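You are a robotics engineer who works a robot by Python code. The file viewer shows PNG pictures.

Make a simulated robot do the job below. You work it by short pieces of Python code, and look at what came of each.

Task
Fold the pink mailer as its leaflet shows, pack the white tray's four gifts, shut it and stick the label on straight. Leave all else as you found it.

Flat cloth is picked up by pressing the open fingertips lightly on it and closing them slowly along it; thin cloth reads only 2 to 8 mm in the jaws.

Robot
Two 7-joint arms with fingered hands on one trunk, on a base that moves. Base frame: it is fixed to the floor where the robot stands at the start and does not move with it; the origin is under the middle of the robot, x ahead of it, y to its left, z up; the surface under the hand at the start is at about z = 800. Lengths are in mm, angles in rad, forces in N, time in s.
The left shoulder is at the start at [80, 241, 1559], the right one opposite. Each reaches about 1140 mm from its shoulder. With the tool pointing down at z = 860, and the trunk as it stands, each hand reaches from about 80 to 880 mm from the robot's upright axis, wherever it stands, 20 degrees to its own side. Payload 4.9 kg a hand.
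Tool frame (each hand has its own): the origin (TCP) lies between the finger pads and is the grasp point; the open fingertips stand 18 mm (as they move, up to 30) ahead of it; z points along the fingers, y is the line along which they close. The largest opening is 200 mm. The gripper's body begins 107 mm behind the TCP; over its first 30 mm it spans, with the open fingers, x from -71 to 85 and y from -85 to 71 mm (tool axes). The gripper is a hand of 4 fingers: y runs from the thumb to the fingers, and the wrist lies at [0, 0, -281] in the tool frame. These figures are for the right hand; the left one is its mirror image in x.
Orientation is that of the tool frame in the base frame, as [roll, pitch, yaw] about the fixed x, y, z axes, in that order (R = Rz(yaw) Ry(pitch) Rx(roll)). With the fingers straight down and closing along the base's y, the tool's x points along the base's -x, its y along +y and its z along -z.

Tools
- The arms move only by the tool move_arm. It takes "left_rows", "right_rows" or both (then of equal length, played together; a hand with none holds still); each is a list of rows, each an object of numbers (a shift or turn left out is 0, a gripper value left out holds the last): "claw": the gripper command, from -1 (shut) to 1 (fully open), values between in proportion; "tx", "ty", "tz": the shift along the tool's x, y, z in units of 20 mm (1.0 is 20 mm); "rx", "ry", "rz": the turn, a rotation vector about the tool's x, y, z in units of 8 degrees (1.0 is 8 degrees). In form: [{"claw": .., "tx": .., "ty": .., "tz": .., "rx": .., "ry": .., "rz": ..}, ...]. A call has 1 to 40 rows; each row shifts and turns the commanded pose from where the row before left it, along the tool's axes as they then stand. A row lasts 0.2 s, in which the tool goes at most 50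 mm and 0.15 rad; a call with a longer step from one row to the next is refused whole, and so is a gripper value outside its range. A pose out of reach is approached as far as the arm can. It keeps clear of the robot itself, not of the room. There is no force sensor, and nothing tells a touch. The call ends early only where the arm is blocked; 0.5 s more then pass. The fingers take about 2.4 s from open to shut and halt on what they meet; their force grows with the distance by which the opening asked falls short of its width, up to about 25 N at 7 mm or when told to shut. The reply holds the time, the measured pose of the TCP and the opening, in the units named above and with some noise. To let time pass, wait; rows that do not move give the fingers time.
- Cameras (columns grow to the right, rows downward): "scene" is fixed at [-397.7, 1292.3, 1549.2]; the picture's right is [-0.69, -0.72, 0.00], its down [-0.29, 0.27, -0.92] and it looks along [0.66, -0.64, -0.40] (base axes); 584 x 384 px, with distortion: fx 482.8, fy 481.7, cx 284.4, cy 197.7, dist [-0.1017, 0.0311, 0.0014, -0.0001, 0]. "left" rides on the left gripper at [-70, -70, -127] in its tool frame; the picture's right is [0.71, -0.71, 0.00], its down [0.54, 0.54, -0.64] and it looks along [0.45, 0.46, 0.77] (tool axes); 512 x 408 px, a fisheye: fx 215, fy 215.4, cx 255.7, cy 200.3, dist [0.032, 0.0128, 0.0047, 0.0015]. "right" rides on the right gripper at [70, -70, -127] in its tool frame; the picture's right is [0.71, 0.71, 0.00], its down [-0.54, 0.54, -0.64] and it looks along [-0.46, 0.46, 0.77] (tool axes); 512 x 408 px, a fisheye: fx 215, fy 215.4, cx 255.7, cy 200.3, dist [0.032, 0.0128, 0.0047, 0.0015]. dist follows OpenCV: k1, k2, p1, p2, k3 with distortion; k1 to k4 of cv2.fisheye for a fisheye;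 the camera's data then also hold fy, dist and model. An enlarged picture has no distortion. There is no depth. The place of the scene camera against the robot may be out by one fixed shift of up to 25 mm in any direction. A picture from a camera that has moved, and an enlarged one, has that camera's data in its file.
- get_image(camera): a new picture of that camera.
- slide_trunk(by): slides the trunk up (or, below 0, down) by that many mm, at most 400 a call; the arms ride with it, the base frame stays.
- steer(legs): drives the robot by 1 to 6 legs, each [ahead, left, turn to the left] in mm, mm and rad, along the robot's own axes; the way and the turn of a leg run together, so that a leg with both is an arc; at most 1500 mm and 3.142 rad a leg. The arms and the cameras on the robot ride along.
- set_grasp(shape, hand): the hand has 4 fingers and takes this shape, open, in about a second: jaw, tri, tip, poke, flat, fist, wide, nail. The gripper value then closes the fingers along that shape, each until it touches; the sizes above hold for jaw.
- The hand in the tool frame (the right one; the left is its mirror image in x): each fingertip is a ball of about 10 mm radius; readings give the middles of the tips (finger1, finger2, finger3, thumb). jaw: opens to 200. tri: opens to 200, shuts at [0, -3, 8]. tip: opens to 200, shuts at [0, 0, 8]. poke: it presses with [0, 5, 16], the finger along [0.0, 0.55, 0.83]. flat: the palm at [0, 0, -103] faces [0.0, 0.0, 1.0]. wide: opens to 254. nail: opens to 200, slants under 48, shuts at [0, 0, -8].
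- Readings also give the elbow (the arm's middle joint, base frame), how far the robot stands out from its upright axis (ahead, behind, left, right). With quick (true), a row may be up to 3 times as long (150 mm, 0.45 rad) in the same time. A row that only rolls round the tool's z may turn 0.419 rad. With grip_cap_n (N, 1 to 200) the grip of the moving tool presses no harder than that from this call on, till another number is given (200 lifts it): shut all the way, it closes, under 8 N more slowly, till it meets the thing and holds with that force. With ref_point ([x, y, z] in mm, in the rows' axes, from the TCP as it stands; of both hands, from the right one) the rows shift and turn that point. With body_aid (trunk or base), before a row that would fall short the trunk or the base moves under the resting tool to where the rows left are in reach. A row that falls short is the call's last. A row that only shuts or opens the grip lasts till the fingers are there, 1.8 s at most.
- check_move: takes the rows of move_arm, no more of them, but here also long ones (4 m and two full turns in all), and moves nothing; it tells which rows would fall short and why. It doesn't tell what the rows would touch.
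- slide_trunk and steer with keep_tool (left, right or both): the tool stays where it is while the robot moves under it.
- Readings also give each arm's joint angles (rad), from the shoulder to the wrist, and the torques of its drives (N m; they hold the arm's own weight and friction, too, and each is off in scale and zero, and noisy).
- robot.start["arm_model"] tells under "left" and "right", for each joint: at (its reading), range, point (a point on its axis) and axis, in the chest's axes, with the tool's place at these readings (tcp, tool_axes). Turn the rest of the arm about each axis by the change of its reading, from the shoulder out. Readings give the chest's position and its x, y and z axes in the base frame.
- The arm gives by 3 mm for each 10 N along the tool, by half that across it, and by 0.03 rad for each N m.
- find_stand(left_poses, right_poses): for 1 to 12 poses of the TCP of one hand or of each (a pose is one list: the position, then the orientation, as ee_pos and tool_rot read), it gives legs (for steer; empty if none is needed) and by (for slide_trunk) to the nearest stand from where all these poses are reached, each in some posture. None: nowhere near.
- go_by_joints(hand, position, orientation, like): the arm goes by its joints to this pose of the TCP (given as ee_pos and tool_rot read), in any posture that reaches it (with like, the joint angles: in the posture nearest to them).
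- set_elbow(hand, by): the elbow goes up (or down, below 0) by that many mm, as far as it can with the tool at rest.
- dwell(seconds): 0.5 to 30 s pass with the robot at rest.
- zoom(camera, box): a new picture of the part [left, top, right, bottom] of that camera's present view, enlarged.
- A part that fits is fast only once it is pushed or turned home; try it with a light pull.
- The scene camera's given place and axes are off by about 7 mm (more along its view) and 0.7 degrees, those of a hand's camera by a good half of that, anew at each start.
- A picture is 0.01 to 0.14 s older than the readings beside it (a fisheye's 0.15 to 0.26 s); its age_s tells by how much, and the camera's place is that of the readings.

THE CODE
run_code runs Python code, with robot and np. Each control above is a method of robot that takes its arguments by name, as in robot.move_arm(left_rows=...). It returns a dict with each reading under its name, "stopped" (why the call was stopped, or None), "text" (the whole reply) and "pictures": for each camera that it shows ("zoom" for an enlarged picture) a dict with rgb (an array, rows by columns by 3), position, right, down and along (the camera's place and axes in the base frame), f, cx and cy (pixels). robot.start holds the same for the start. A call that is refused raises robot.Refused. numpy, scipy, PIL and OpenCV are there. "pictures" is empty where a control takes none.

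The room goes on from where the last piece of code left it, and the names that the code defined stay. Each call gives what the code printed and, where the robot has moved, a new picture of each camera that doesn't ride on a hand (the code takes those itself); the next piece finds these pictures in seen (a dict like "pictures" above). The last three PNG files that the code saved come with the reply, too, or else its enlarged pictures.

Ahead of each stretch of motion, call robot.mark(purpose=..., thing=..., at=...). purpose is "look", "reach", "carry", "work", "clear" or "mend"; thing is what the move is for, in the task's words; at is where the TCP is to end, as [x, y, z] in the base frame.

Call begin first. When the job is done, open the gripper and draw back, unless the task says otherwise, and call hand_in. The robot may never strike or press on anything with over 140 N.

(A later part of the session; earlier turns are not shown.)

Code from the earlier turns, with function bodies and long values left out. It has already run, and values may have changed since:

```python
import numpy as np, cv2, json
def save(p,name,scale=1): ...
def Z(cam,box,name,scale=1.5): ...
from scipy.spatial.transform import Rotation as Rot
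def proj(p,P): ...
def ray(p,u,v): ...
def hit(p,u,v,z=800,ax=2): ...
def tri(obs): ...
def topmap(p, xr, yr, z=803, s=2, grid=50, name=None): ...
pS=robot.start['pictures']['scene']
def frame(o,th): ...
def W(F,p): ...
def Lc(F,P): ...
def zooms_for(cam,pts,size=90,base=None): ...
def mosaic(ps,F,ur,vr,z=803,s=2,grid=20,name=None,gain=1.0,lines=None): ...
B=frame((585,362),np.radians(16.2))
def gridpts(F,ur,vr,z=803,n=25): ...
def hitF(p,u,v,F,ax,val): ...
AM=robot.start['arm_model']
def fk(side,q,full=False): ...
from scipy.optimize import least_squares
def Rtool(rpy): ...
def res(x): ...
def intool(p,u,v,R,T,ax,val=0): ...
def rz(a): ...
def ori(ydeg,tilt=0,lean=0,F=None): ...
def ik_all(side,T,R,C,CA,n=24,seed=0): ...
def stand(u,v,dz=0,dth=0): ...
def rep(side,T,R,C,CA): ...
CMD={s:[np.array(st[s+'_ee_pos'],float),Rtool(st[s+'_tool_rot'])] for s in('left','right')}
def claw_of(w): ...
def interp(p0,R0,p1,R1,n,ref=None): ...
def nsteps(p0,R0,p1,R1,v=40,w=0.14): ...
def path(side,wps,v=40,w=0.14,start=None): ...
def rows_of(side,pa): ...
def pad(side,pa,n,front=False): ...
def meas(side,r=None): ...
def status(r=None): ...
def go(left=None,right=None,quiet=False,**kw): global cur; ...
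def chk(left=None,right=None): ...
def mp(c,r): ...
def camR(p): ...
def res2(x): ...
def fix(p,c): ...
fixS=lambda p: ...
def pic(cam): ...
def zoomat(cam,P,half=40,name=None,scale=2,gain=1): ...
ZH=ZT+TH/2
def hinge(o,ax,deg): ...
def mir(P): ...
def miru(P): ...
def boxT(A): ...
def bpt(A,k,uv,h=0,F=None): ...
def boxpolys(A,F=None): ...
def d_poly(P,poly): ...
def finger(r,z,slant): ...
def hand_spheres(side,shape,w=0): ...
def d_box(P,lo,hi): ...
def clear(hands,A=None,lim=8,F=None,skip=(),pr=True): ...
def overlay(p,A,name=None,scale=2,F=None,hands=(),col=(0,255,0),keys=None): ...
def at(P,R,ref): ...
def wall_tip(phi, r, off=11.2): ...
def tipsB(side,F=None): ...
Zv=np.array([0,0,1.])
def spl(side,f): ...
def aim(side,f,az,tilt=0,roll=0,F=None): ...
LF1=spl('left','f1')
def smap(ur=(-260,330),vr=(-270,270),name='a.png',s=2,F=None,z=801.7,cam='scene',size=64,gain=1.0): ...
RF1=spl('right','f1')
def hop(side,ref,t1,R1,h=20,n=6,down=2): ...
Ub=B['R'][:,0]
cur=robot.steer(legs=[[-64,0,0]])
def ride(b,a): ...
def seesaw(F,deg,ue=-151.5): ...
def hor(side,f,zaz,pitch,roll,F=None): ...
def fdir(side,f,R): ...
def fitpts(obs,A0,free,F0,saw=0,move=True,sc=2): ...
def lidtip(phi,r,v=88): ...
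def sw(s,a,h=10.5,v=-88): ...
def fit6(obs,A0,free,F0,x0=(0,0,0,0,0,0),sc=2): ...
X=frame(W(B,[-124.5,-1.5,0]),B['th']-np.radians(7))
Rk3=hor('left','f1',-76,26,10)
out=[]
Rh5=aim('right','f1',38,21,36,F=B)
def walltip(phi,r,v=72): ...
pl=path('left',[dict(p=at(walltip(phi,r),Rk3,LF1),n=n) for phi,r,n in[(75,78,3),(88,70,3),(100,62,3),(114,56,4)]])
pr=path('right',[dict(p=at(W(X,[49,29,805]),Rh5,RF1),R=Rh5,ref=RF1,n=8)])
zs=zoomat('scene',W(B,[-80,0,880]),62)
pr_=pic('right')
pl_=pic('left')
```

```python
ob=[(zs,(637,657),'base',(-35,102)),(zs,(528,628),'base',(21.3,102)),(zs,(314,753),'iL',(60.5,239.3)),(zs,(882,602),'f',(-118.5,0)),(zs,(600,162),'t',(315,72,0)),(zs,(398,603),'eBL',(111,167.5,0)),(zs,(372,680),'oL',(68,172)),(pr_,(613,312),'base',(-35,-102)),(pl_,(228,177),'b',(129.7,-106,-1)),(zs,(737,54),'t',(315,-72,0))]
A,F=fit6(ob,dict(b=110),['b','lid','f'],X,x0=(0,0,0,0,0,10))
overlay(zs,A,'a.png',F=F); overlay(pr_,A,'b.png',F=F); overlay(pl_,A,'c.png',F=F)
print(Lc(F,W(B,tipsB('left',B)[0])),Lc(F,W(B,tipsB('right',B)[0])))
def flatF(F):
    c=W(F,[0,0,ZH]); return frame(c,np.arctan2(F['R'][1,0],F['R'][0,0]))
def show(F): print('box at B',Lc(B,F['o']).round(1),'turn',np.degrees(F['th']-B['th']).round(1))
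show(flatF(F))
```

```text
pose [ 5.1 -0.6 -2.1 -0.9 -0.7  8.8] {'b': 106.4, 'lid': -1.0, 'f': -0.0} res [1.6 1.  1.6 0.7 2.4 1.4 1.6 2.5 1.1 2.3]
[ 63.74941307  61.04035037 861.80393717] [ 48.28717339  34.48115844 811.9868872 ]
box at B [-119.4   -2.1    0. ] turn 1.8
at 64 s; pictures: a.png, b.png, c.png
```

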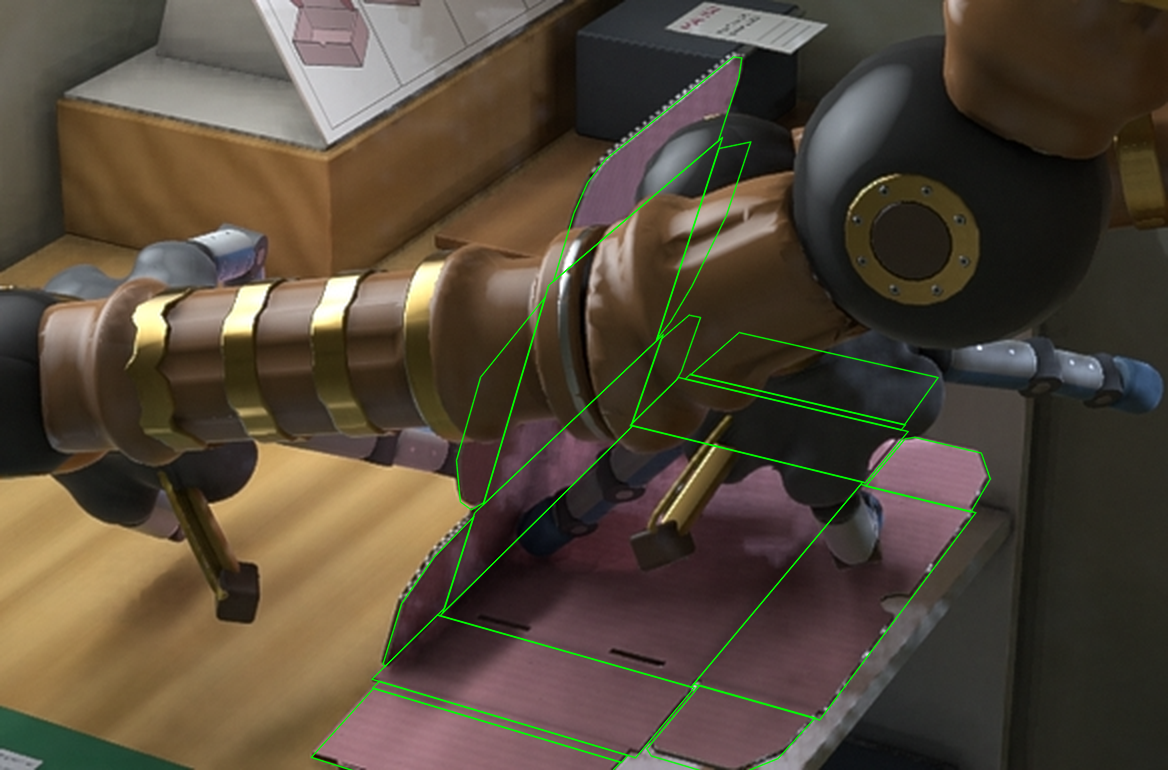

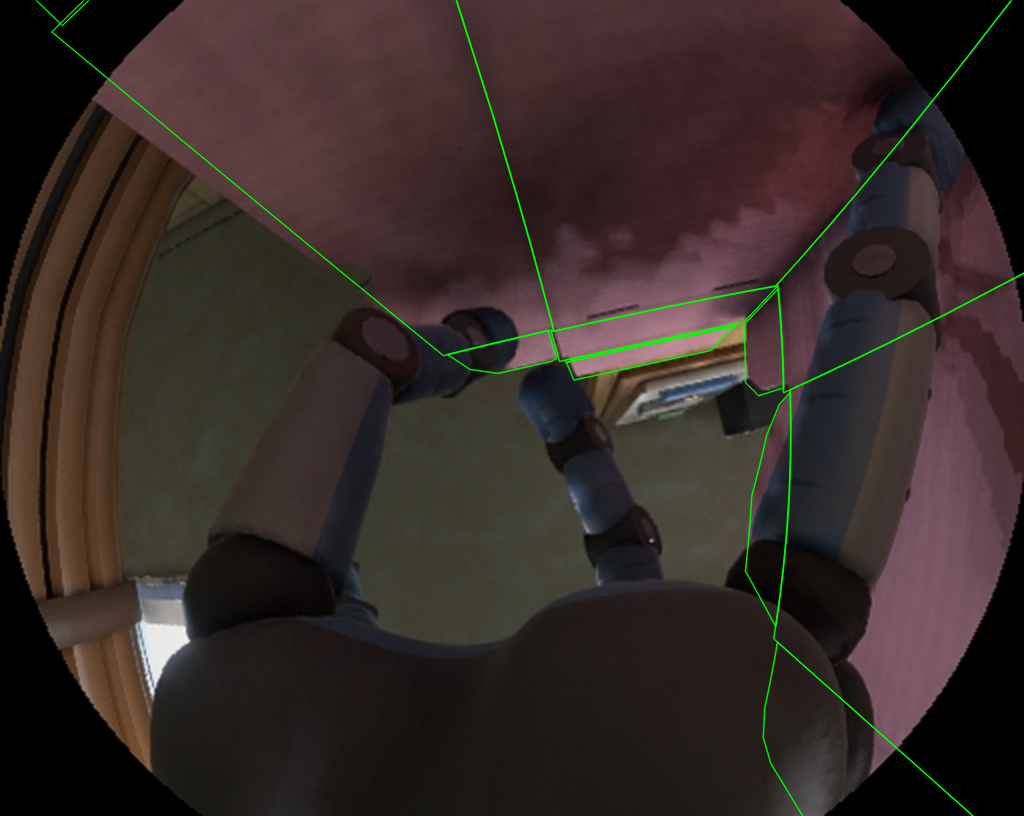

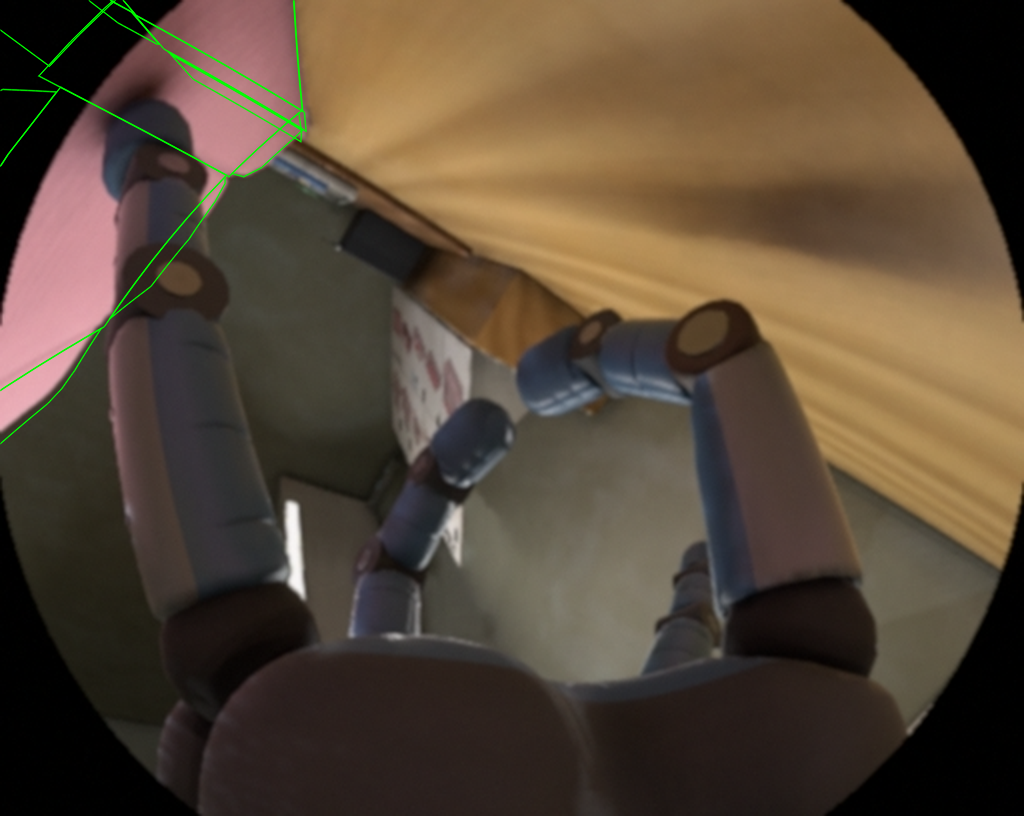

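```python
X=flatF(F)
pl=path('left',[dict(p=at(W(X,[108,60,860]),Rk3,LF1),n=4)])
clear([('left','nail',10,*pl[-1][:2])],dict(b=66),lim=20)
robot.mark(purpose='clear',thing='pink mailer back wall',at=list(pl[-1][0]))
go(pl); print(tipsB('left')[0],tipsB('right')[0])
zs=zoomat('scene',W(B,[-80,0,880]),62); overlay(zs,dict(b=80),'a.png')
pl_=pic('left'); overlay(pl_,dict(b=80),'c.png');
```

```text
[(2.2, 'l:f1.tip', 'lid'), (4.2, 'l:f1.tip', 'b'), (14.9, 'l:f1.mid', 'dL')]
t 65.8 stopped: None
left B [129.6  72.4 880.2] err [-0.3 -2.2  2.9] [-0.6 -0.1 -0.3] w 10.4 tips [[-151.0, -0.6, -18.5], [0.1, 15.7, -7.7], [145.9, -0.5, -12.5], [0.6, -15.2, -7.8]] 
    q [0.223, 0.438, -0.143, 0.82, 1.239, -1.325, -1.986] tq [-0.61, 25.44, 2.59, 11.71, 1.73, -0.81, 0.55] elbow [-312.  274. 1170.]
right B [-199.9  -44.9  841.1] err [-3.2  0.7  3.3] [0.5 0.1 0.5] w 10.6 tips [[152.8, 0.9, -20.1], [-0.4, 15.4, 8.3], [-146.4, 0.1, -13.0], [0.4, -15.1, 7.9]] 
    q [1.199, -0.63, -1.351, 1.419, -1.326, -1.497, 1.421] tq [0.58, -16.67, -7.11, 11.3, -1.92, -0.62, 0.13] elbow [-588.    4. 1191.]
[100.1  63.6 864. ] [ 51.5  31.9 812.9]
at 67 s; pictures: scene, a.png, c.png
```

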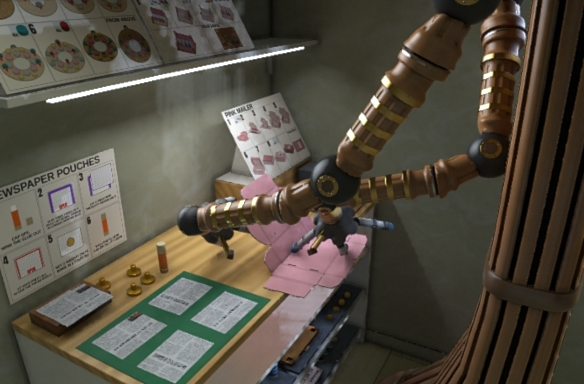

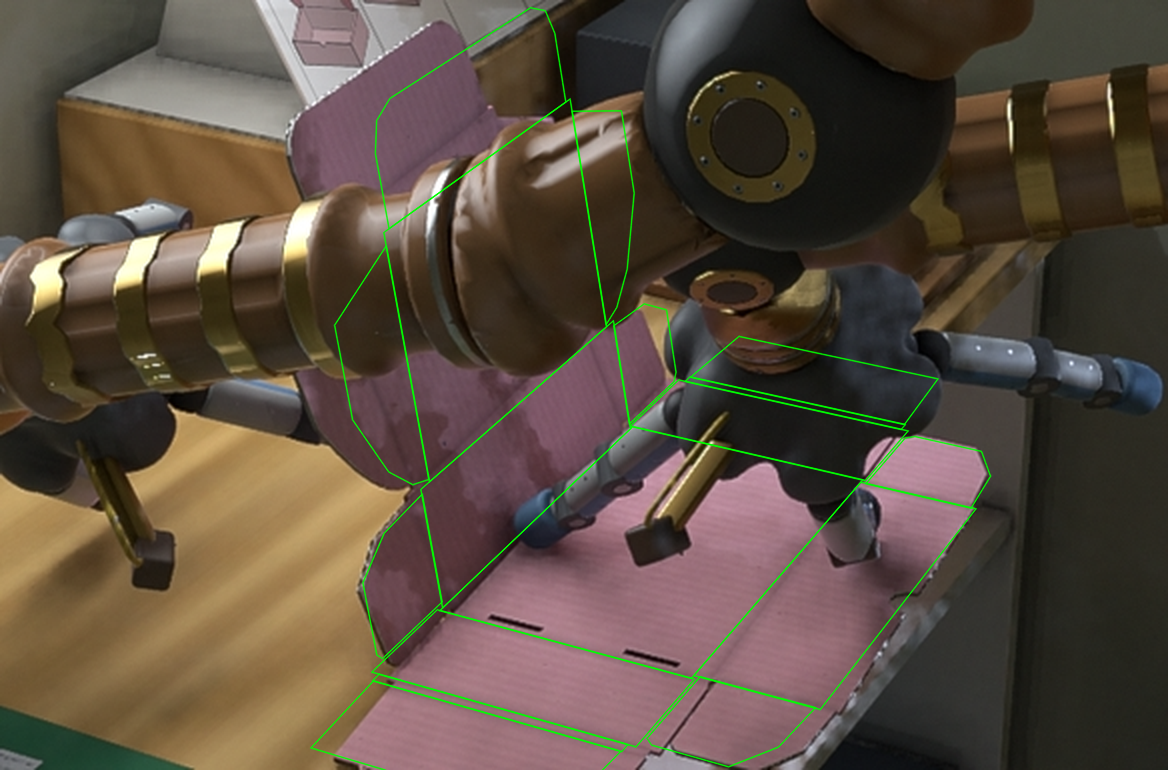

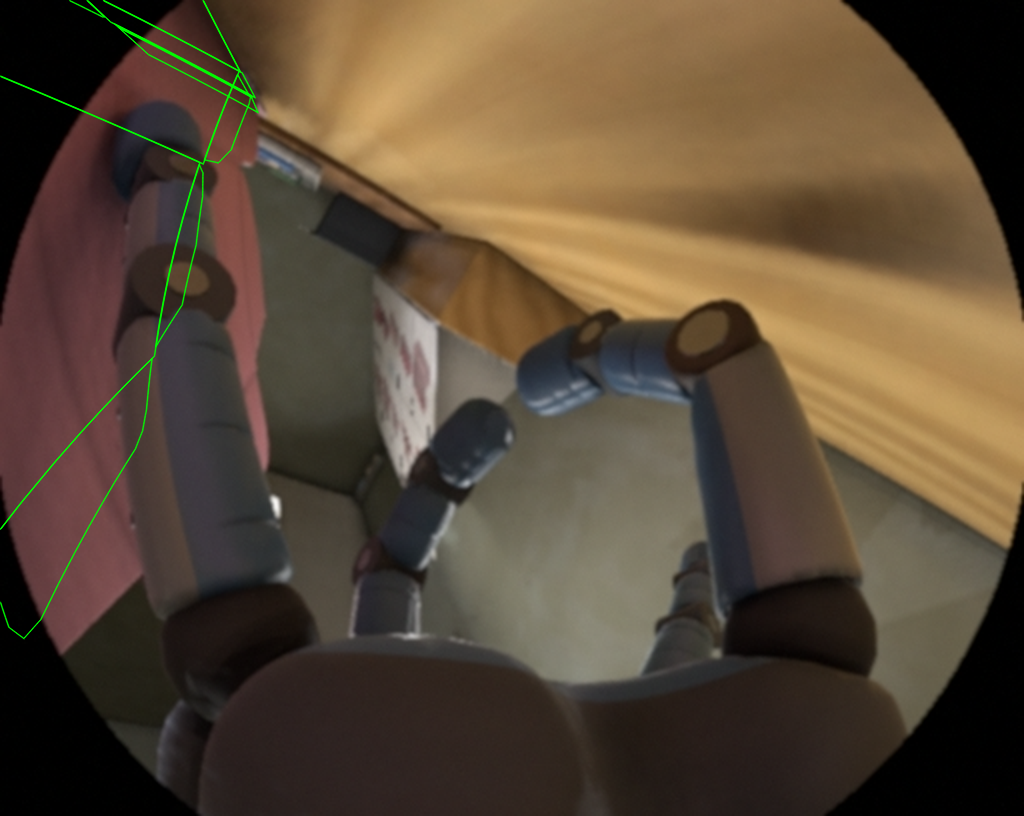

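```python
ob=[(zs,(652,658),'base',(-35,102)),(zs,(516,623),'base',(35,102)),(zs,(335,758),'iL',(60.5,239.3)),(zs,(302,113),'t',(315,72,0)),(zs,(360,590),'eBL',(111,167.5,0)),(zs,(443,21),'t',(315,-72,0)),(zs,(491,107),'lid',(257.7,-97.5,0)),(zs,(645,305),'eBR',(124.5,-143,0))]
A,F,_=fitpts(ob,dict(b=70),['b','lid'],X); X=F; show(X)
pl=path('left',[dict(p=at(W(X,[140,66,856]),Rk3,LF1),n=3)])
clear([('left','nail',10,*pl[-1][:2])],dict(b=48),lim=20)
go(pl); print(tipsB('left')[0],tipsB('right')[0])
zs=zoomat('scene',W(B,[-80,0,880]),62); overlay(zs,dict(b=60),'a.png')
pl_=pic('left'); overlay(pl_,dict(b=60),'c.png');
```

```text
shift [-6.3  0.   1. ] saw 0.0 {'b': 71.9, 'lid': -7.1} res [0.9 1.1 3.4 2.5 3.2 3.  7.5 5.4]
box at B [-125.7   -2.1    0. ] turn 2.9
[(6.1, 'l:f1.tip', 'lid'), (9.9, 'l:f1.mid', 'dL')]
t 68.2 stopped: None
left B [152.8  85.7 874.8] err [-1.4  1.5  1.5] [-0.6  0.2 -0.2] w 10.4 tips [[-142.3, 0.1, -9.4], [0.1, 15.7, -7.7], [145.9, -0.5, -12.5], [0.6, -15.2, -7.8]] 
    q [0.211, 0.545, -0.129, 0.628, 1.264, -1.306, -2.07] tq [-0.82, 28.03, 2.72, 11.28, 1.6, -0.76, 0.38] elbow [-270.  279. 1198.]
right B [-199.2  -44.1  842.8] err [-2.5  1.5  5. ] [ 0.9 -0.5  0.6] w 10.6 tips [[140.2, 0.8, -7.2], [-0.4, 15.4, 8.3], [-146.4, 0.1, -13.0], [0.4, -15.1, 7.9]] 
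    q [1.187, -0.628, -1.347, 1.429, -1.323, -1.491, 1.422] tq [0.51, -15.36, -4.46, 10.28, -1.44, -1.2, -0.06] elbow [-591.   -0. 1192.]
[141.2  65.8 857.5] [ 48.4  18.9 810. ]
at 68 s; pictures: scene, a.png, c.png
```

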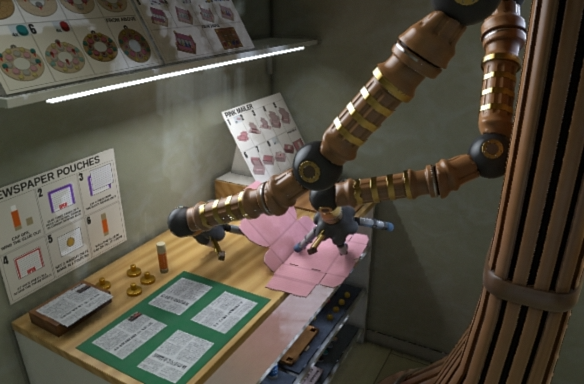

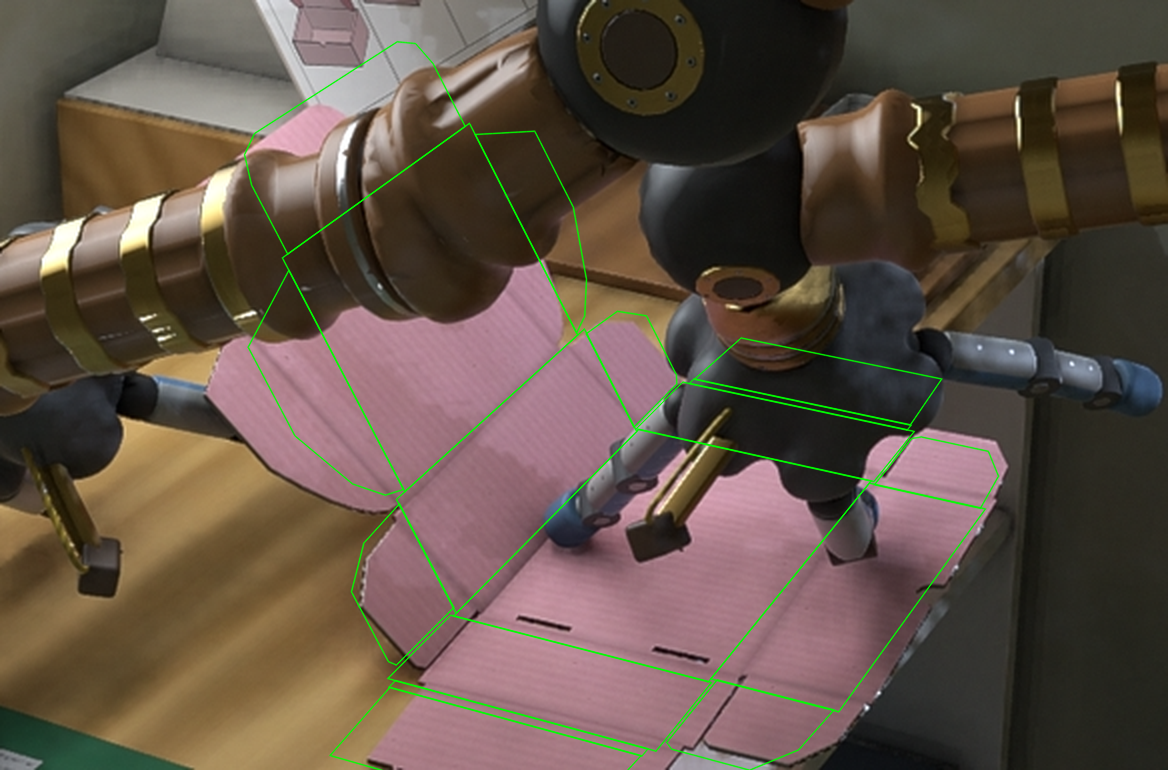

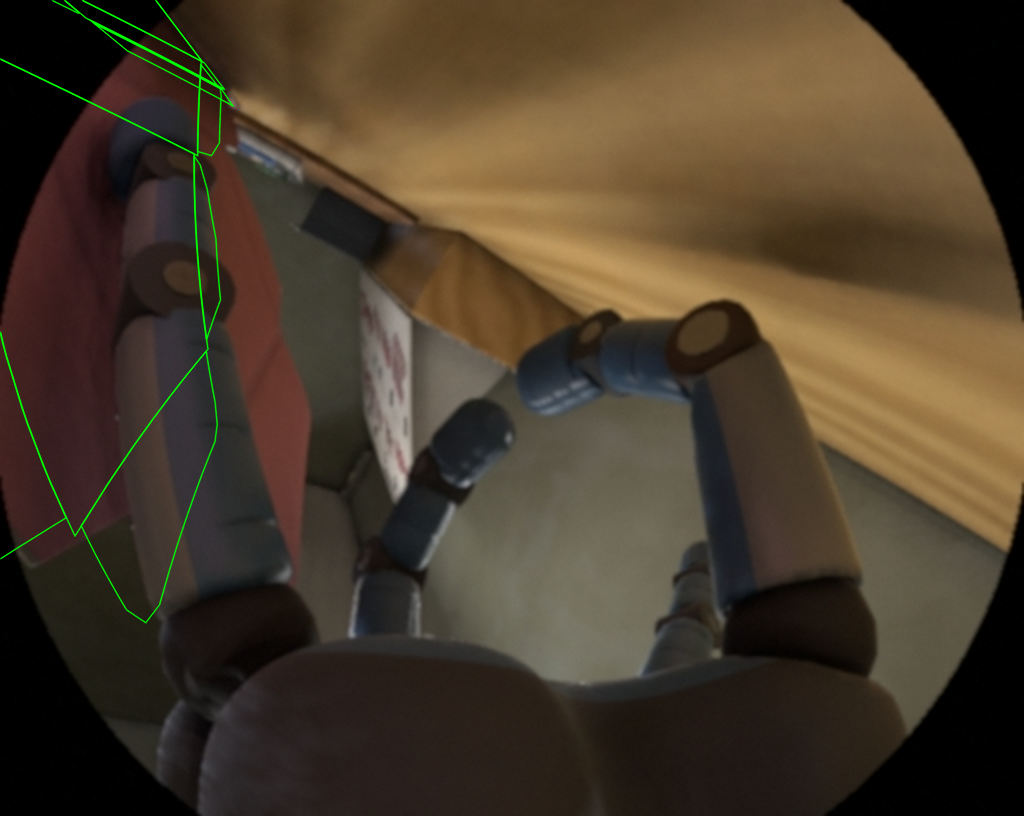

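```python
ob=[(zs,(680,654),'base',(-35,102)),(zs,(544,623),'base',(35,102)),(zs,(370,760),'iL',(60.5,239.3)),(zs,(208,394),'dL',(233,151,0)),(zs,(274,470),'dL',(186,151,0)),(zs,(322,104),'t',(315,-72,0)),(zs,(420,684),'oL',(68,172)),(zs,(1007,467),'eFR',(-124.5,-143)),(zs,(399,514),'b',(129.7,106)),(pl_,(30,566),'dL',(233,151,0))]
A,F,_=fitpts(ob,dict(b=45),['b','lid','dL','f'],X); X=F; show(X)
overlay(zs,A,'a.png'); overlay(pl_,A,'b.png')
clear([('left','nail',10,*meas('left'))],A,lim=25)
print(Lc(X,W(B,tipsB('left',B)[0])))
zoomat('left',W(B,tipsB('left',B)[0]),45,'c.png',gain=2);
```

```text
shift [-8.1 -5.7  2.2] saw -0.0 {'b': 45.9, 'lid': -1.2, 'dL': -4.0, 'f': -0.3} res [0.9 0.5 1.1 0.4 0.8 2.4 1.6 1.  0.1 2.8]
box at B [-133.8   -7.7    0. ] turn 5.1
[(7.5, 'l:f1.tip', 'lid'), (10.8, 'l:f1.mid', 'dL'), (22.2, 'l:th.prox', 'table')]
[152.16208722  65.21408884 857.5       ]
at 68 s; pictures: a.png, b.png, c.png
```

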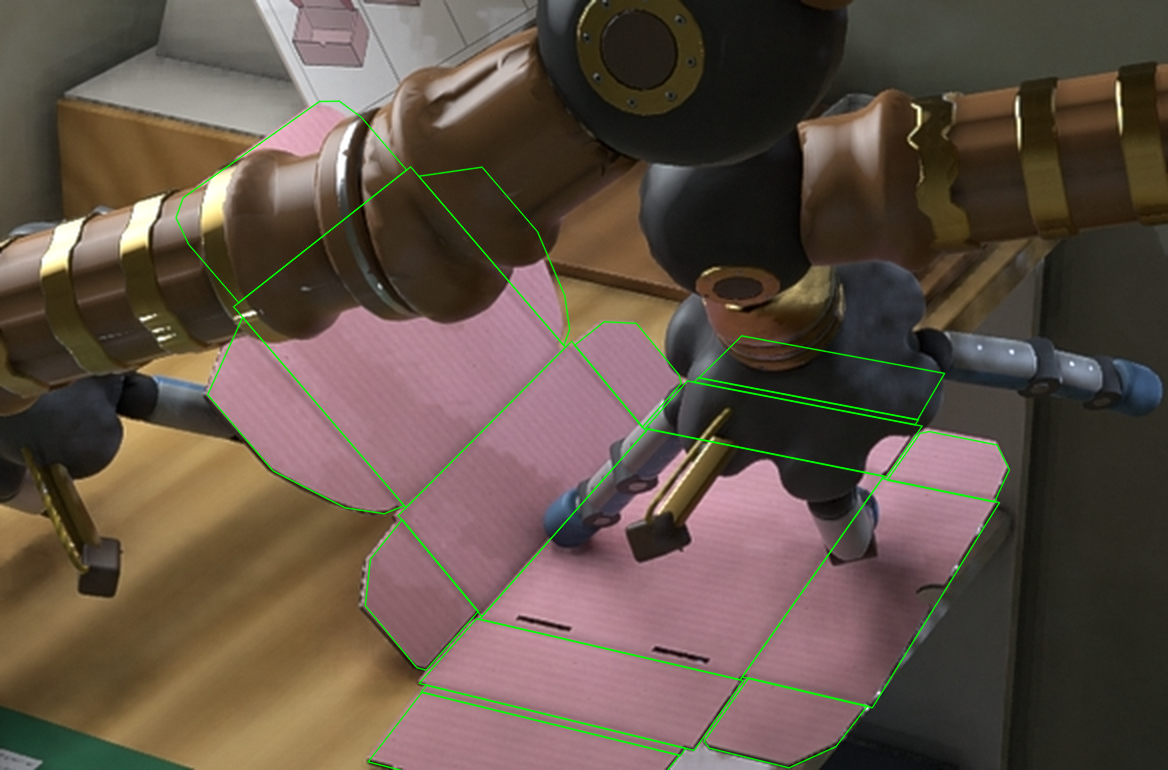

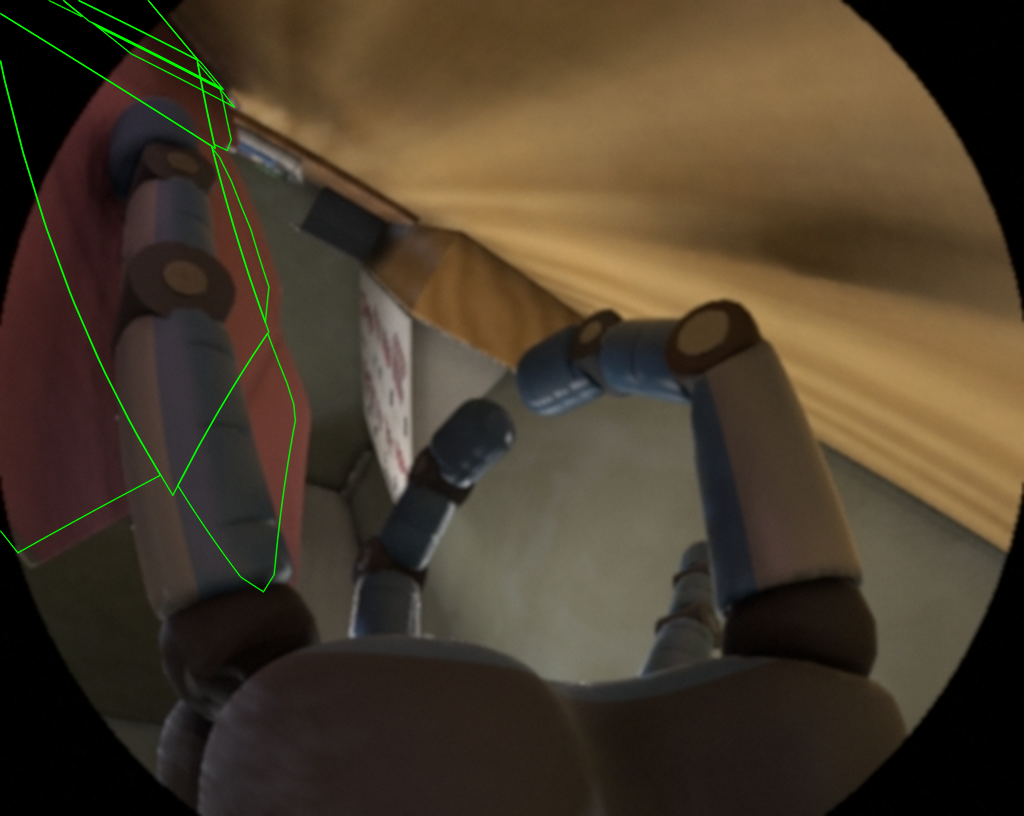

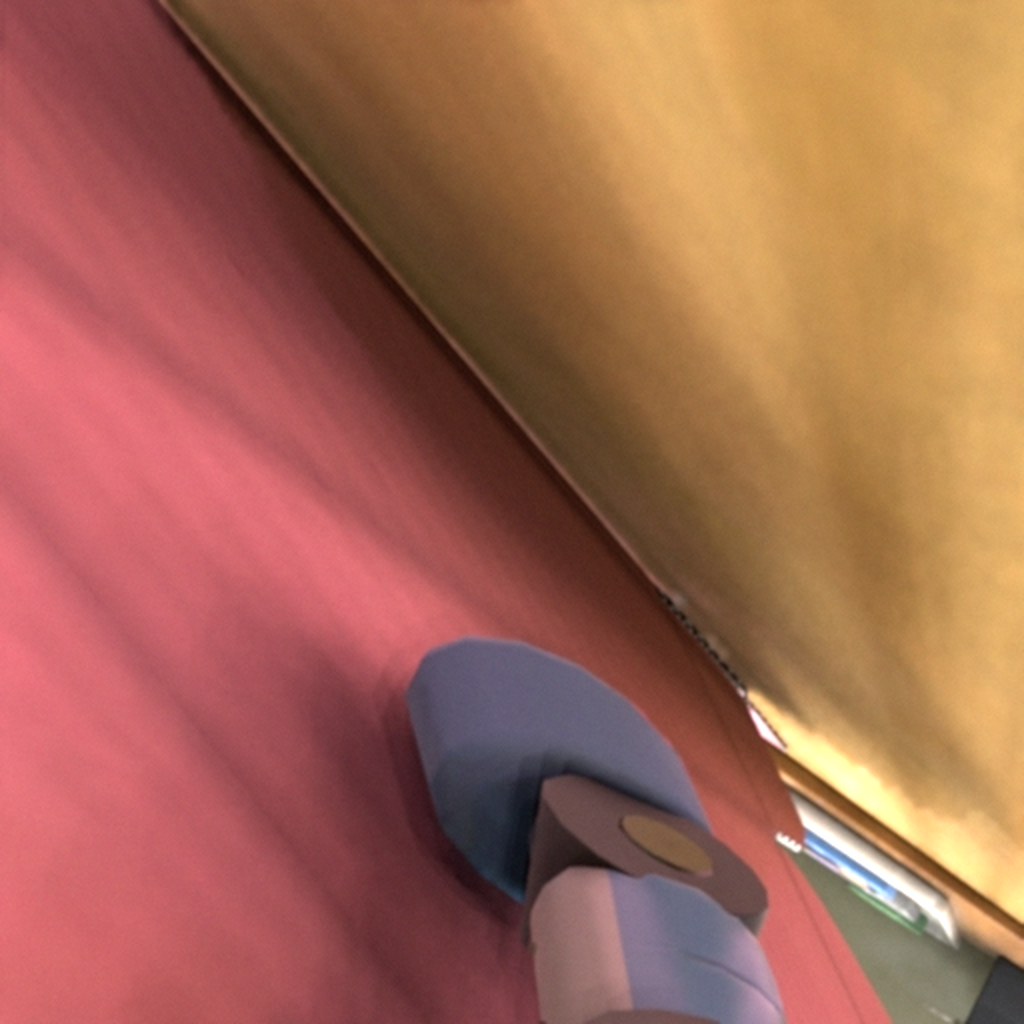

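```python
g=fixS(pS); rb=Lc(B,[*cur['robot x, y, heading'][:2],0]); print('robot axis',rb)
for uv in[(535,20),(515,150),(499,255),(478,320)]:
    print(uv,hitF(g,*uv,B,1,rb[1]).round())
def pose_ik(side,p,R,dz=0):
    C=np.array(cur['chest position'])+[0,0,dz]; CA=np.array(cur['chest axes']).T
    m=AM[side]; lo,hi=np.array(m['range']).T; Tc=CA.T@(p-C); Rc=CA.T@R; q0=np.array(cur[side+'_joint angles'])
    sh=1 if side=='left' else -1
    def f(q):
        t,r,pts,_=fk(side,q,True); return np.r_[(t-Tc)/10,10*Rot.from_matrix(r@Rc.T).as_rotvec(),0.002*(pts[3][1]-sh*260)]
    s=least_squares(f,np.clip(np.r_[0.1,0.1,-0.2,1.6,q0[4:]],lo+.01,hi-.01),bounds=(lo,hi)); q=s.x
    return round(float(np.linalg.norm(s.fun[:6])),2),q.round(2),Lc(B,CA@fk(side,q,True)[2][3]+C).round()
LF3=spl('left','f3'); RF3=spl('right','f3')
def ftip(phi,r,v,off=11.2): return bpt(dict(f=phi),'f',(-66.5-r,v),-off)
cands=dict(a=(aim('left','f1',-40,-20,F=B),LF1),b=(hor('left','f1',0,28,10),LF1),c=(hor('left','f1',-20,45,0),LF1))
for k,(Rt,ref) in cands.items():
    print(k,fdir('left','f1',Rt),'turn',np.degrees(Rot.from_matrix(Rt@CMD['left'][1].T).magnitude()).round())
    for phi,r in[(0,56),(45,52),(90,52),(135,52),(170,52)]:
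        p=at(ftip(phi,r,40),Rt,ref); print('  ',phi,pose_ik('left',p,Rt),end=' '); clear([('left','nail',10,p,Rt)],dict(b=45,f=phi),lim=12)
Rt=aim('right','f1',110,34,F=B); p=at(W(X,[22,25,806]),Rt,RF1)
for dz in(0,100): print(pose_ik('right',p,Rt,dz))
```

```text
robot axis [-616.19730343  -10.50348756    0.        ]
(535, 20) [-637.  -11. 1500.]
(515, 150) [-639.  -11. 1208.]
(499, 255) [-648.  -11.  929.]
(478, 320) [-628.  -11.  718.]
a (np.float64(-40.0), np.float64(26.0)) turn 134.0
   0 (0.0, array([-0.1 , -0.7 , -0.11,  1.87,  0.13, -0.87,  0.99]), array([-789.,  251., 1189.])) [(-6.7, 'l:f1.dist', 'f')]
   45 (0.0, array([-0.1 , -0.72, -0.11,  1.98,  0.12, -0.97,  0.99]), array([-796.,  251., 1194.])) [(-0.3, 'l:f1.tip', 'f')]
   90 (0.0, array([-0.11, -0.67, -0.1 ,  2.03,  0.13, -1.06,  1.  ]), array([-777.,  251., 1181.])) [(-0.3, 'l:f1.tip', 'f')]
   135 (0.0, array([-0.12, -0.58, -0.07,  1.97,  0.15, -1.1 ,  1.  ]), array([-741.,  251., 1161.])) [(-0.1, 'l:f1.tip', 'f')]
   170 (0.0, array([-0.13, -0.52, -0.06,  1.88,  0.17, -1.07,  0.99]), array([-717.,  251., 1149.])) [(-3.0, 'l:f2.prox', 'iL'), (0.2, 'l:f1.tip', 'f'), (1.7, 'l:f2.mid', 'sL'), (3.2, 'l:f2.mid', 'oL'), (9.1, 'l:f1.tip', 'base'), (11.6, 'l:f1.tip', 'table'), (11.9, 'l:f2.mid', 'eFL')]
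b (np.float64(-50.0), np.float64(26.0)) turn 76.0
   0 (0.03, array([ 0.24, -0.76, -0.16,  1.72,  2.67, -0.12, -3.  ]), array([-802.,  157., 1205.])) [(-7.9, 'l:f1.dist', 'f'), (5.2, 'l:th.tip', 'eFL')]
   45 (0.0, array([-0.1 , -0.76, -0.13,  1.84,  1.57,  0.21, -1.73]), array([-810.,  251., 1205.])) [(0.2, 'l:f1.tip', 'f'), (6.4, 'l:th.dist', 'eFL')]
   90 (0.0, array([-0.1 , -0.72, -0.12,  1.9 , -1.14, -0.22,  0.97]), array([-797.,  251., 1195.])) [(0.1, 'l:f1.tip', 'f'), (8.2, 'l:th.dist', 'eFL')]
   135 (0.0, array([-0.11, -0.64, -0.1 ,  1.85, -0.96, -0.24,  0.81]), array([-765.,  251., 1174.])) [(0.1, 'l:f1.tip', 'f'), (9.8, 'l:th.mid', 'eFL'), (11.6, 'l:th.prox', 'iL')]
   170 (0.0, array([-0.12, -0.57, -0.08,  1.76, -1.05, -0.22,  0.91]), array([-740.,  251., 1160.])) [(-12.8, 'l:th.prox', 'iL'), (-0.0, 'l:f1.tip', 'f'), (2.6, 'l:th.mid', 'sL'), (5.9, 'l:th.mid', 'table'), (8.1, 'l:th.mid', 'oL'), (8.8, 'l:f1.tip', 'base'), (10.9, 'l:th.mid', 'eFL')]
c (np.float64(-74.0), np.float64(31.0)) turn 65.0
   0 (0.0, array([-0.09, -0.61,  0.02,  1.81,  0.44, -0.47, -0.58]), array([-756.,  251., 1169.])) [(-11.1, 'l:f1.mid', 'f'), (-10.9, 'l:f2.dist', 'oL'), (-3.7, 'l:f2.dist', 'sL'), (-0.7, 'l:f3.tip', 'table'), (2.4, 'l:f2.tip', 'iL'), (4.3, 'l:f3.tip', 'mat'), (9.4, 'l:f2.tip', 'eFL')]
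   45 (0.0, array([-0.09, -0.63,  0.02,  1.92,  0.38, -0.56, -0.52]), array([-762.,  251., 1172.])) [(-6.6, 'l:f1.mid', 'f'), (-1.8, 'l:th.dist', 'sL'), (-1.6, 'l:th.dist', 'iL'), (-0.1, 'l:th.dist', 'oL'), (1.2, 'l:th.dist', 'eFL')]
   90 (0.0, array([-0.1 , -0.57,  0.04,  1.96,  0.36, -0.65, -0.48]), array([-741.,  251., 1160.])) [(0.3, 'l:f1.tip', 'f'), (11.6, 'l:th.mid', 'eFL')]
   135 (0.0, array([-0.11, -0.48,  0.06,  1.89,  0.36, -0.67, -0.48]), array([-704.,  251., 1143.])) [(0.2, 'l:f1.tip', 'f'), (6.4, 'l:th.prox', 'iL'), (8.7, 'l:th.mid', 'sL'), (10.5, 'l:th.mid', 'table'), (11.0, 'l:th.mid', 'oL')]
   170 (0.0, array([-0.13, -0.43,  0.08,  1.79,  0.39, -0.64, -0.5 ]), array([-679.,  251., 1134.])) [(-14.9, 'l:th.mid', 'table'), (-11.5, 'l:th.dist', 'iL'), (-10.6, 'l:th.dist', 'sL'), (-5.4, 'l:th.dist', 'oL'), (0.1, 'l:f1.tip', 'f'), (8.7, 'l:f3.tip', 'mat'), (8.9, 'l:f1.tip', 'base')]
(0.0, array([ 0.39,  0.29, -1.3 ,  1.53, -0.25, -1.9 ,  0.45]), array([-390., -270., 1133.]))
(0.0, array([ 0.32,  0.4 , -1.42,  1.24, -0.06, -1.69,  0.67]), array([-353., -270., 1248.]))
at 68 s; pictures: none, as the robot has not moved
```

```python
A=dict(b=45)
Rf=hor('left','f1',-50,20,-6); print(fdir('left','f3',Rf))
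Rmid=hor('left','f1',-52,22,14)
pl=path('left',[dict(p=at(W(B,[10,125,858]),Rmid,LF1),R=Rmid,ref=LF1,n=4),dict(p=at(W(B,[0,185,880]),Rmid,LF1),n=2),dict(p=at(W(B,[-130,205,885]),Rmid,LF1),n=3),
   dict(p=at(W(B,[-290,190,850]),Rf,LF3),R=Rf,v=46),dict(p=at(ftip(0,76,38,22),Rf,LF3),v=46),dict(p=at(ftip(0,55,35,15),Rf,LF3),n=1)])
Rpin=aim('right','f1',105,34,F=B); tpin=W(X,[22,30,805.5])
p0,R0=CMD['right']; t0=p0+R0@RF1
pr=path('right',[dict(p=at(t0+22*Zv-8*Ub,R0,RF1),n=1),dict(p=at(tpin+25*Zv,Rpin,RF1),R=Rpin,ref=RF1),dict(p=at(tpin,Rpin,RF1),n=3)])
print(len(pl),len(pr))
n=max(len(pl),len(pr))
for i,(a,b_) in enumerate(zip(pad('left',pl,n),pad('right',pr,n))):
    c=[c for c in clear([('left','nail',10,a[0],a[1]),('right','tip',10,b_[0],b_[1])],A,lim=18,pr=False) if c[1]!='r:f1.tip']
    if c: print(i,c)
chk(pl,pr)
for phi in(20,60,100,135,165):
    print(phi,end=' '); clear([('left','nail',10,at(ftip(phi,52,35),Rf,LF3),Rf),('right','tip',10,*pr[-1][:2])],dict(b=45,f=phi),lim=14)
```

```text
(np.float64(-3.0), np.float64(18.0))
25 14
0 [(9.5, 'l:f1.tip', 'lid'), (9.9, 'l:f1.mid', 'dL')]
1 [(6.8, 'l:f1.prox', 'dL'), (9.6, 'l:f1.dist', 'lid')]
2 [(4.2, 'l:f1.mid', 'dL'), (11.8, 'l:f1.tip', 'lid')]
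3 [(4.0, 'l:f1.mid', 'dL')]
4 [(1.9, 'l:f1.tip', 'dL')]
20 [(14.4, 'l:f3.tip', 'eFL')]
21 [(1.6, 'l:f3.tip', 'f'), (3.8, 'l:f3.tip', 'eFL')]
22 [(2.9, 'l:f3.tip', 'f')]
23 [(14.2, 'l:f3.tip', 'f')]
24 [(-0.0, 'l:f3.dist', 'f')]
left hand would fall short: row 24 (row 24: the arm would meet the robot's body; short by 39.0 mm and 0.0 rad; another posture of the arm reaches the last pose; with body_aid the robot looks for a place from which the rows are in reach)
left fingertips at the last pose, as now bent (base frame): [[182.0, 62.0, 817.0], [263.0, 180.0, 815.0], [331.0, 307.0, 788.0], [253.0, 183.0, 787.0]]
right fingertips at the last pose, as now bent (base frame): [[469.0, 346.0, 808.0], [546.0, 247.0, 872.0], [591.0, 146.0, 970.0], [521.0, 232.0, 872.0]]
20 [(-6.6, 'r:f1.tip', 'base'), (-4.3, 'r:f1.tip', 'table'), (-0.2, 'l:f3.dist', 'f')]
60 [(-6.6, 'r:f1.tip', 'base'), (-4.3, 'r:f1.tip', 'table'), (-0.3, 'l:f3.tip', 'f')]
100 [(-6.6, 'r:f1.tip', 'base'), (-4.3, 'r:f1.tip', 'table'), (-0.4, 'l:f3.tip', 'f')]
135 [(-6.6, 'r:f1.tip', 'base'), (-4.3, 'r:f1.tip', 'table'), (-0.3, 'l:f3.tip', 'f')]
165 [(-6.6, 'r:f1.tip', 'base'), (-4.3, 'r:f1.tip', 'table'), (-0.1, 'l:f3.tip', 'f'), (13.1, 'l:f3.tip', 'base'), (21.3, 'f3.tip', 'f1.dist')]
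at 68 s; pictures: scene
```

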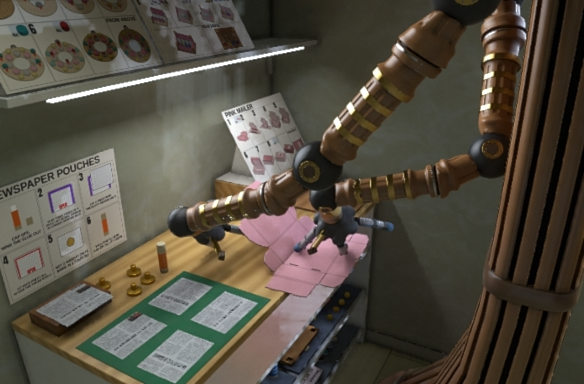

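```python
Rf=hor('left','f1',-64,22,-6); print(fdir('left','f3',Rf))
Rmid=hor('left','f1',-56,22,14)
pl=path('left',[dict(p=at(W(B,[16,125,855]),Rmid,LF1),R=Rmid,ref=LF1,n=3),dict(p=at(W(B,[4,180,866]),Rmid,LF1),n=2),dict(p=at(W(B,[-130,200,885]),Rmid,LF1),n=3),
   dict(p=at(W(B,[-300,170,845]),Rf,LF3),R=Rf,v=47),dict(p=at(ftip(0,88,48,17),Rf,LF3),v=47),dict(p=at(ftip(0,55,35,16),Rf,LF3),n=1)])
n=max(len(pl),len(pr)); print(n)
for i,(a,b_) in enumerate(zip(pad('left',pl,n),pad('right',pr,n))):
    c=[c for c in clear([('left','nail',10,a[0],a[1]),('right','tip',10,b_[0],b_[1])],A,lim=22,pr=False) if c[1]!='r:f1.tip']
    if c: print(i,c)
arc=path('left',[dict(p=at(ftip(phi,52,35),Rf,LF3),n=1) for phi in(20,45,70,95,120,145,165)],start=pl[-1][:2])
chk(pl+arc,pr)
```

```text
(np.float64(-17.0), np.float64(20.0))
23
0 [(11.8, 'l:f1.tip', 'lid'), (11.9, 'l:f1.dist', 'dL')]
1 [(10.5, 'l:f1.prox', 'dL'), (14.6, 'l:f1.tip', 'lid')]
2 [(11.8, 'l:f1.mid', 'dL')]
3 [(10.6, 'l:f1.dist', 'dL')]
4 [(19.4, 'l:f1.tip', 'dL')]
19 [(17.9, 'l:f3.tip', 'eFL'), (18.5, 'l:f3.tip', 'f')]
20 [(12.3, 'l:f3.tip', 'f')]
21 [(18.7, 'l:f3.tip', 'f')]
22 [(0.2, 'l:f3.dist', 'f')]
every row is in reach
left fingertips at the last pose, as now bent (base frame): [[224.0, 142.0, 855.0], [331.0, 236.0, 854.0], [427.0, 344.0, 828.0], [322.0, 242.0, 827.0]]
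right fingertips at the last pose, as now bent (base frame): [[469.0, 346.0, 808.0], [546.0, 247.0, 872.0], [591.0, 146.0, 970.0], [521.0, 232.0, 872.0]]
at 68 s; pictures: scene
```

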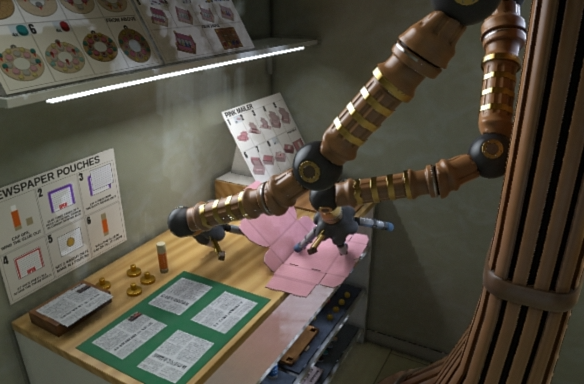

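```python
robot.mark(purpose='reach',thing='pink mailer front wall',at=list(pl[-1][0]))
go(pl[:-1],pr); print(tipsB('left')[2],tipsB('right')[0])
zs=zoomat('scene',W(B,[-100,0,860]),62); overlay(zs,dict(b=45),'a.png')
pr_=pic('right'); overlay(pr_,dict(b=45),'b.png');
```

```text
t 75.4 stopped: None
left B [-414.2  -49.1  798.8] err [-0.5  2.6  5.6] [-0.4  0.  -0.1] w 10.4 tips [[-145.8, 0.0, -13.7], [0.1, 15.7, -7.7], [145.9, -0.5, -12.5], [0.6, -15.2, -7.8]] 
    q [0.115, -0.763, -0.099, 1.602, 1.485, -0.976, -2.098] tq [-1.38, -12.97, -0.37, 8.69, 1.08, -1.45, 0.39] elbow [-810.  191. 1208.]
right B [-85.4 -97.1 877.9] err [-3.6  1.   1.5] [0.6 0.4 0.4] w 10.6 tips [[152.7, 0.0, -21.0], [-0.4, 15.4, 8.3], [-146.4, 0.1, -13.0], [0.4, -15.1, 7.9]] 
    q [1.419, -0.62, -1.429, 1.543, -1.196, -1.365, -0.126] tq [-0.01, -15.99, -8.1, 11.99, -1.65, -0.07, 0.13] elbow [-532.    3. 1193.]
[-153.7   51.6  788.2] [ 15.2  43.6 811.6]
at 75 s; pictures: scene, a.png, b.png
```

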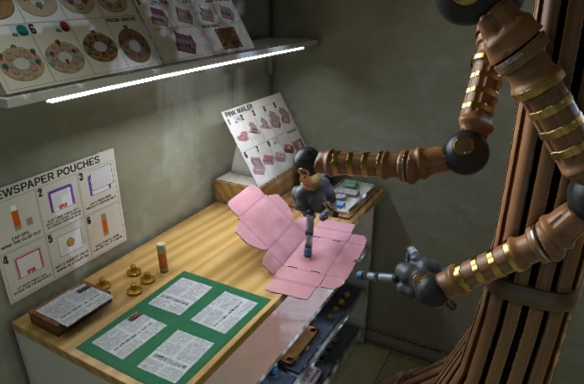

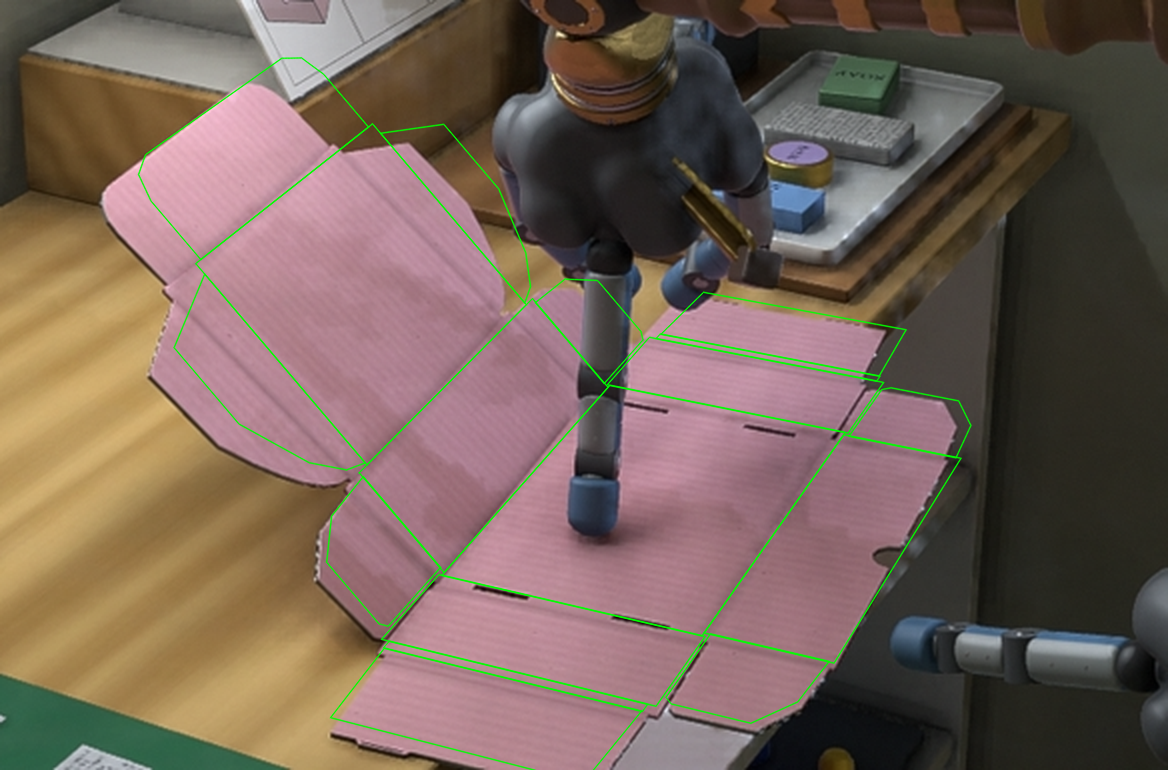

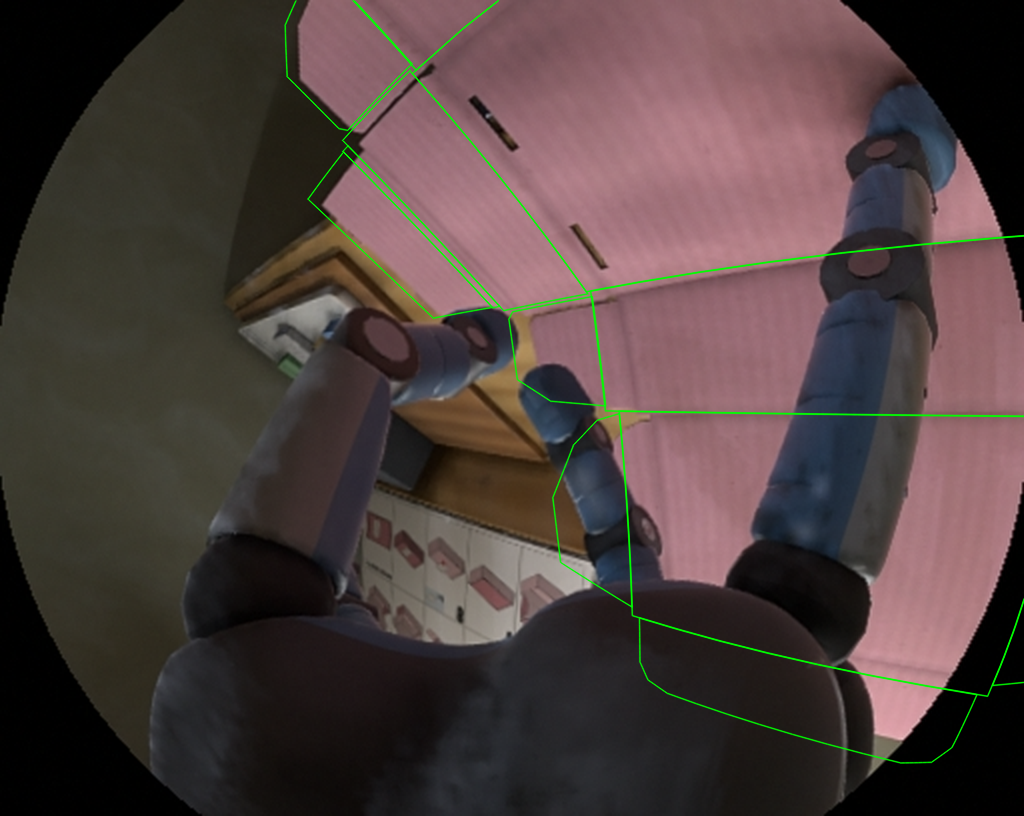

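```python
ob=[(zs,(641,623),'base',(-35,102)),(zs,(502,593),'base',(35,102)),(zs,(769,430),'base',(-35,-102)),(zs,(333,733),'iL',(60.5,239.3)),(zs,(149,373),'dL',(233,151,0)),(zs,(218,448),'dL',(186,151,0)),(zs,(333,146),'lid',(257.7,-97.5)),(zs,(410,144),'dR',(233,-151)),(zs,(874,557),'f',(-118.5,0)),(zs,(885,331),'iR',(-60.5,-239.3)),(pr_,(494,123),'base',(-35,-102)),(pr_,(589,246),'base',(35,-102)),(pr_,(323,205),'iR',(-60.5,-239.3))]
A,F,_=fitpts(ob,dict(b=45),['b','lid','f'],X); X=F; show(X); print(tipsB('left')[2],tipsB('right')[0])
```

```text
shift [ 0.3 10.8  2. ] saw 0.0 {'b': 41.7, 'lid': -0.9, 'f': -2.5} res [0.4 0.4 0.  0.7 1.8 1.  1.7 1.1 0.8 0.3 0.3 0.4 0.6]
box at B [-133.5    3.     0. ] turn 7.1
[-153.4   46.2  788.2] [ 15.1  32.4 811.6]
at 75 s; pictures: none, as the robot has not moved
```

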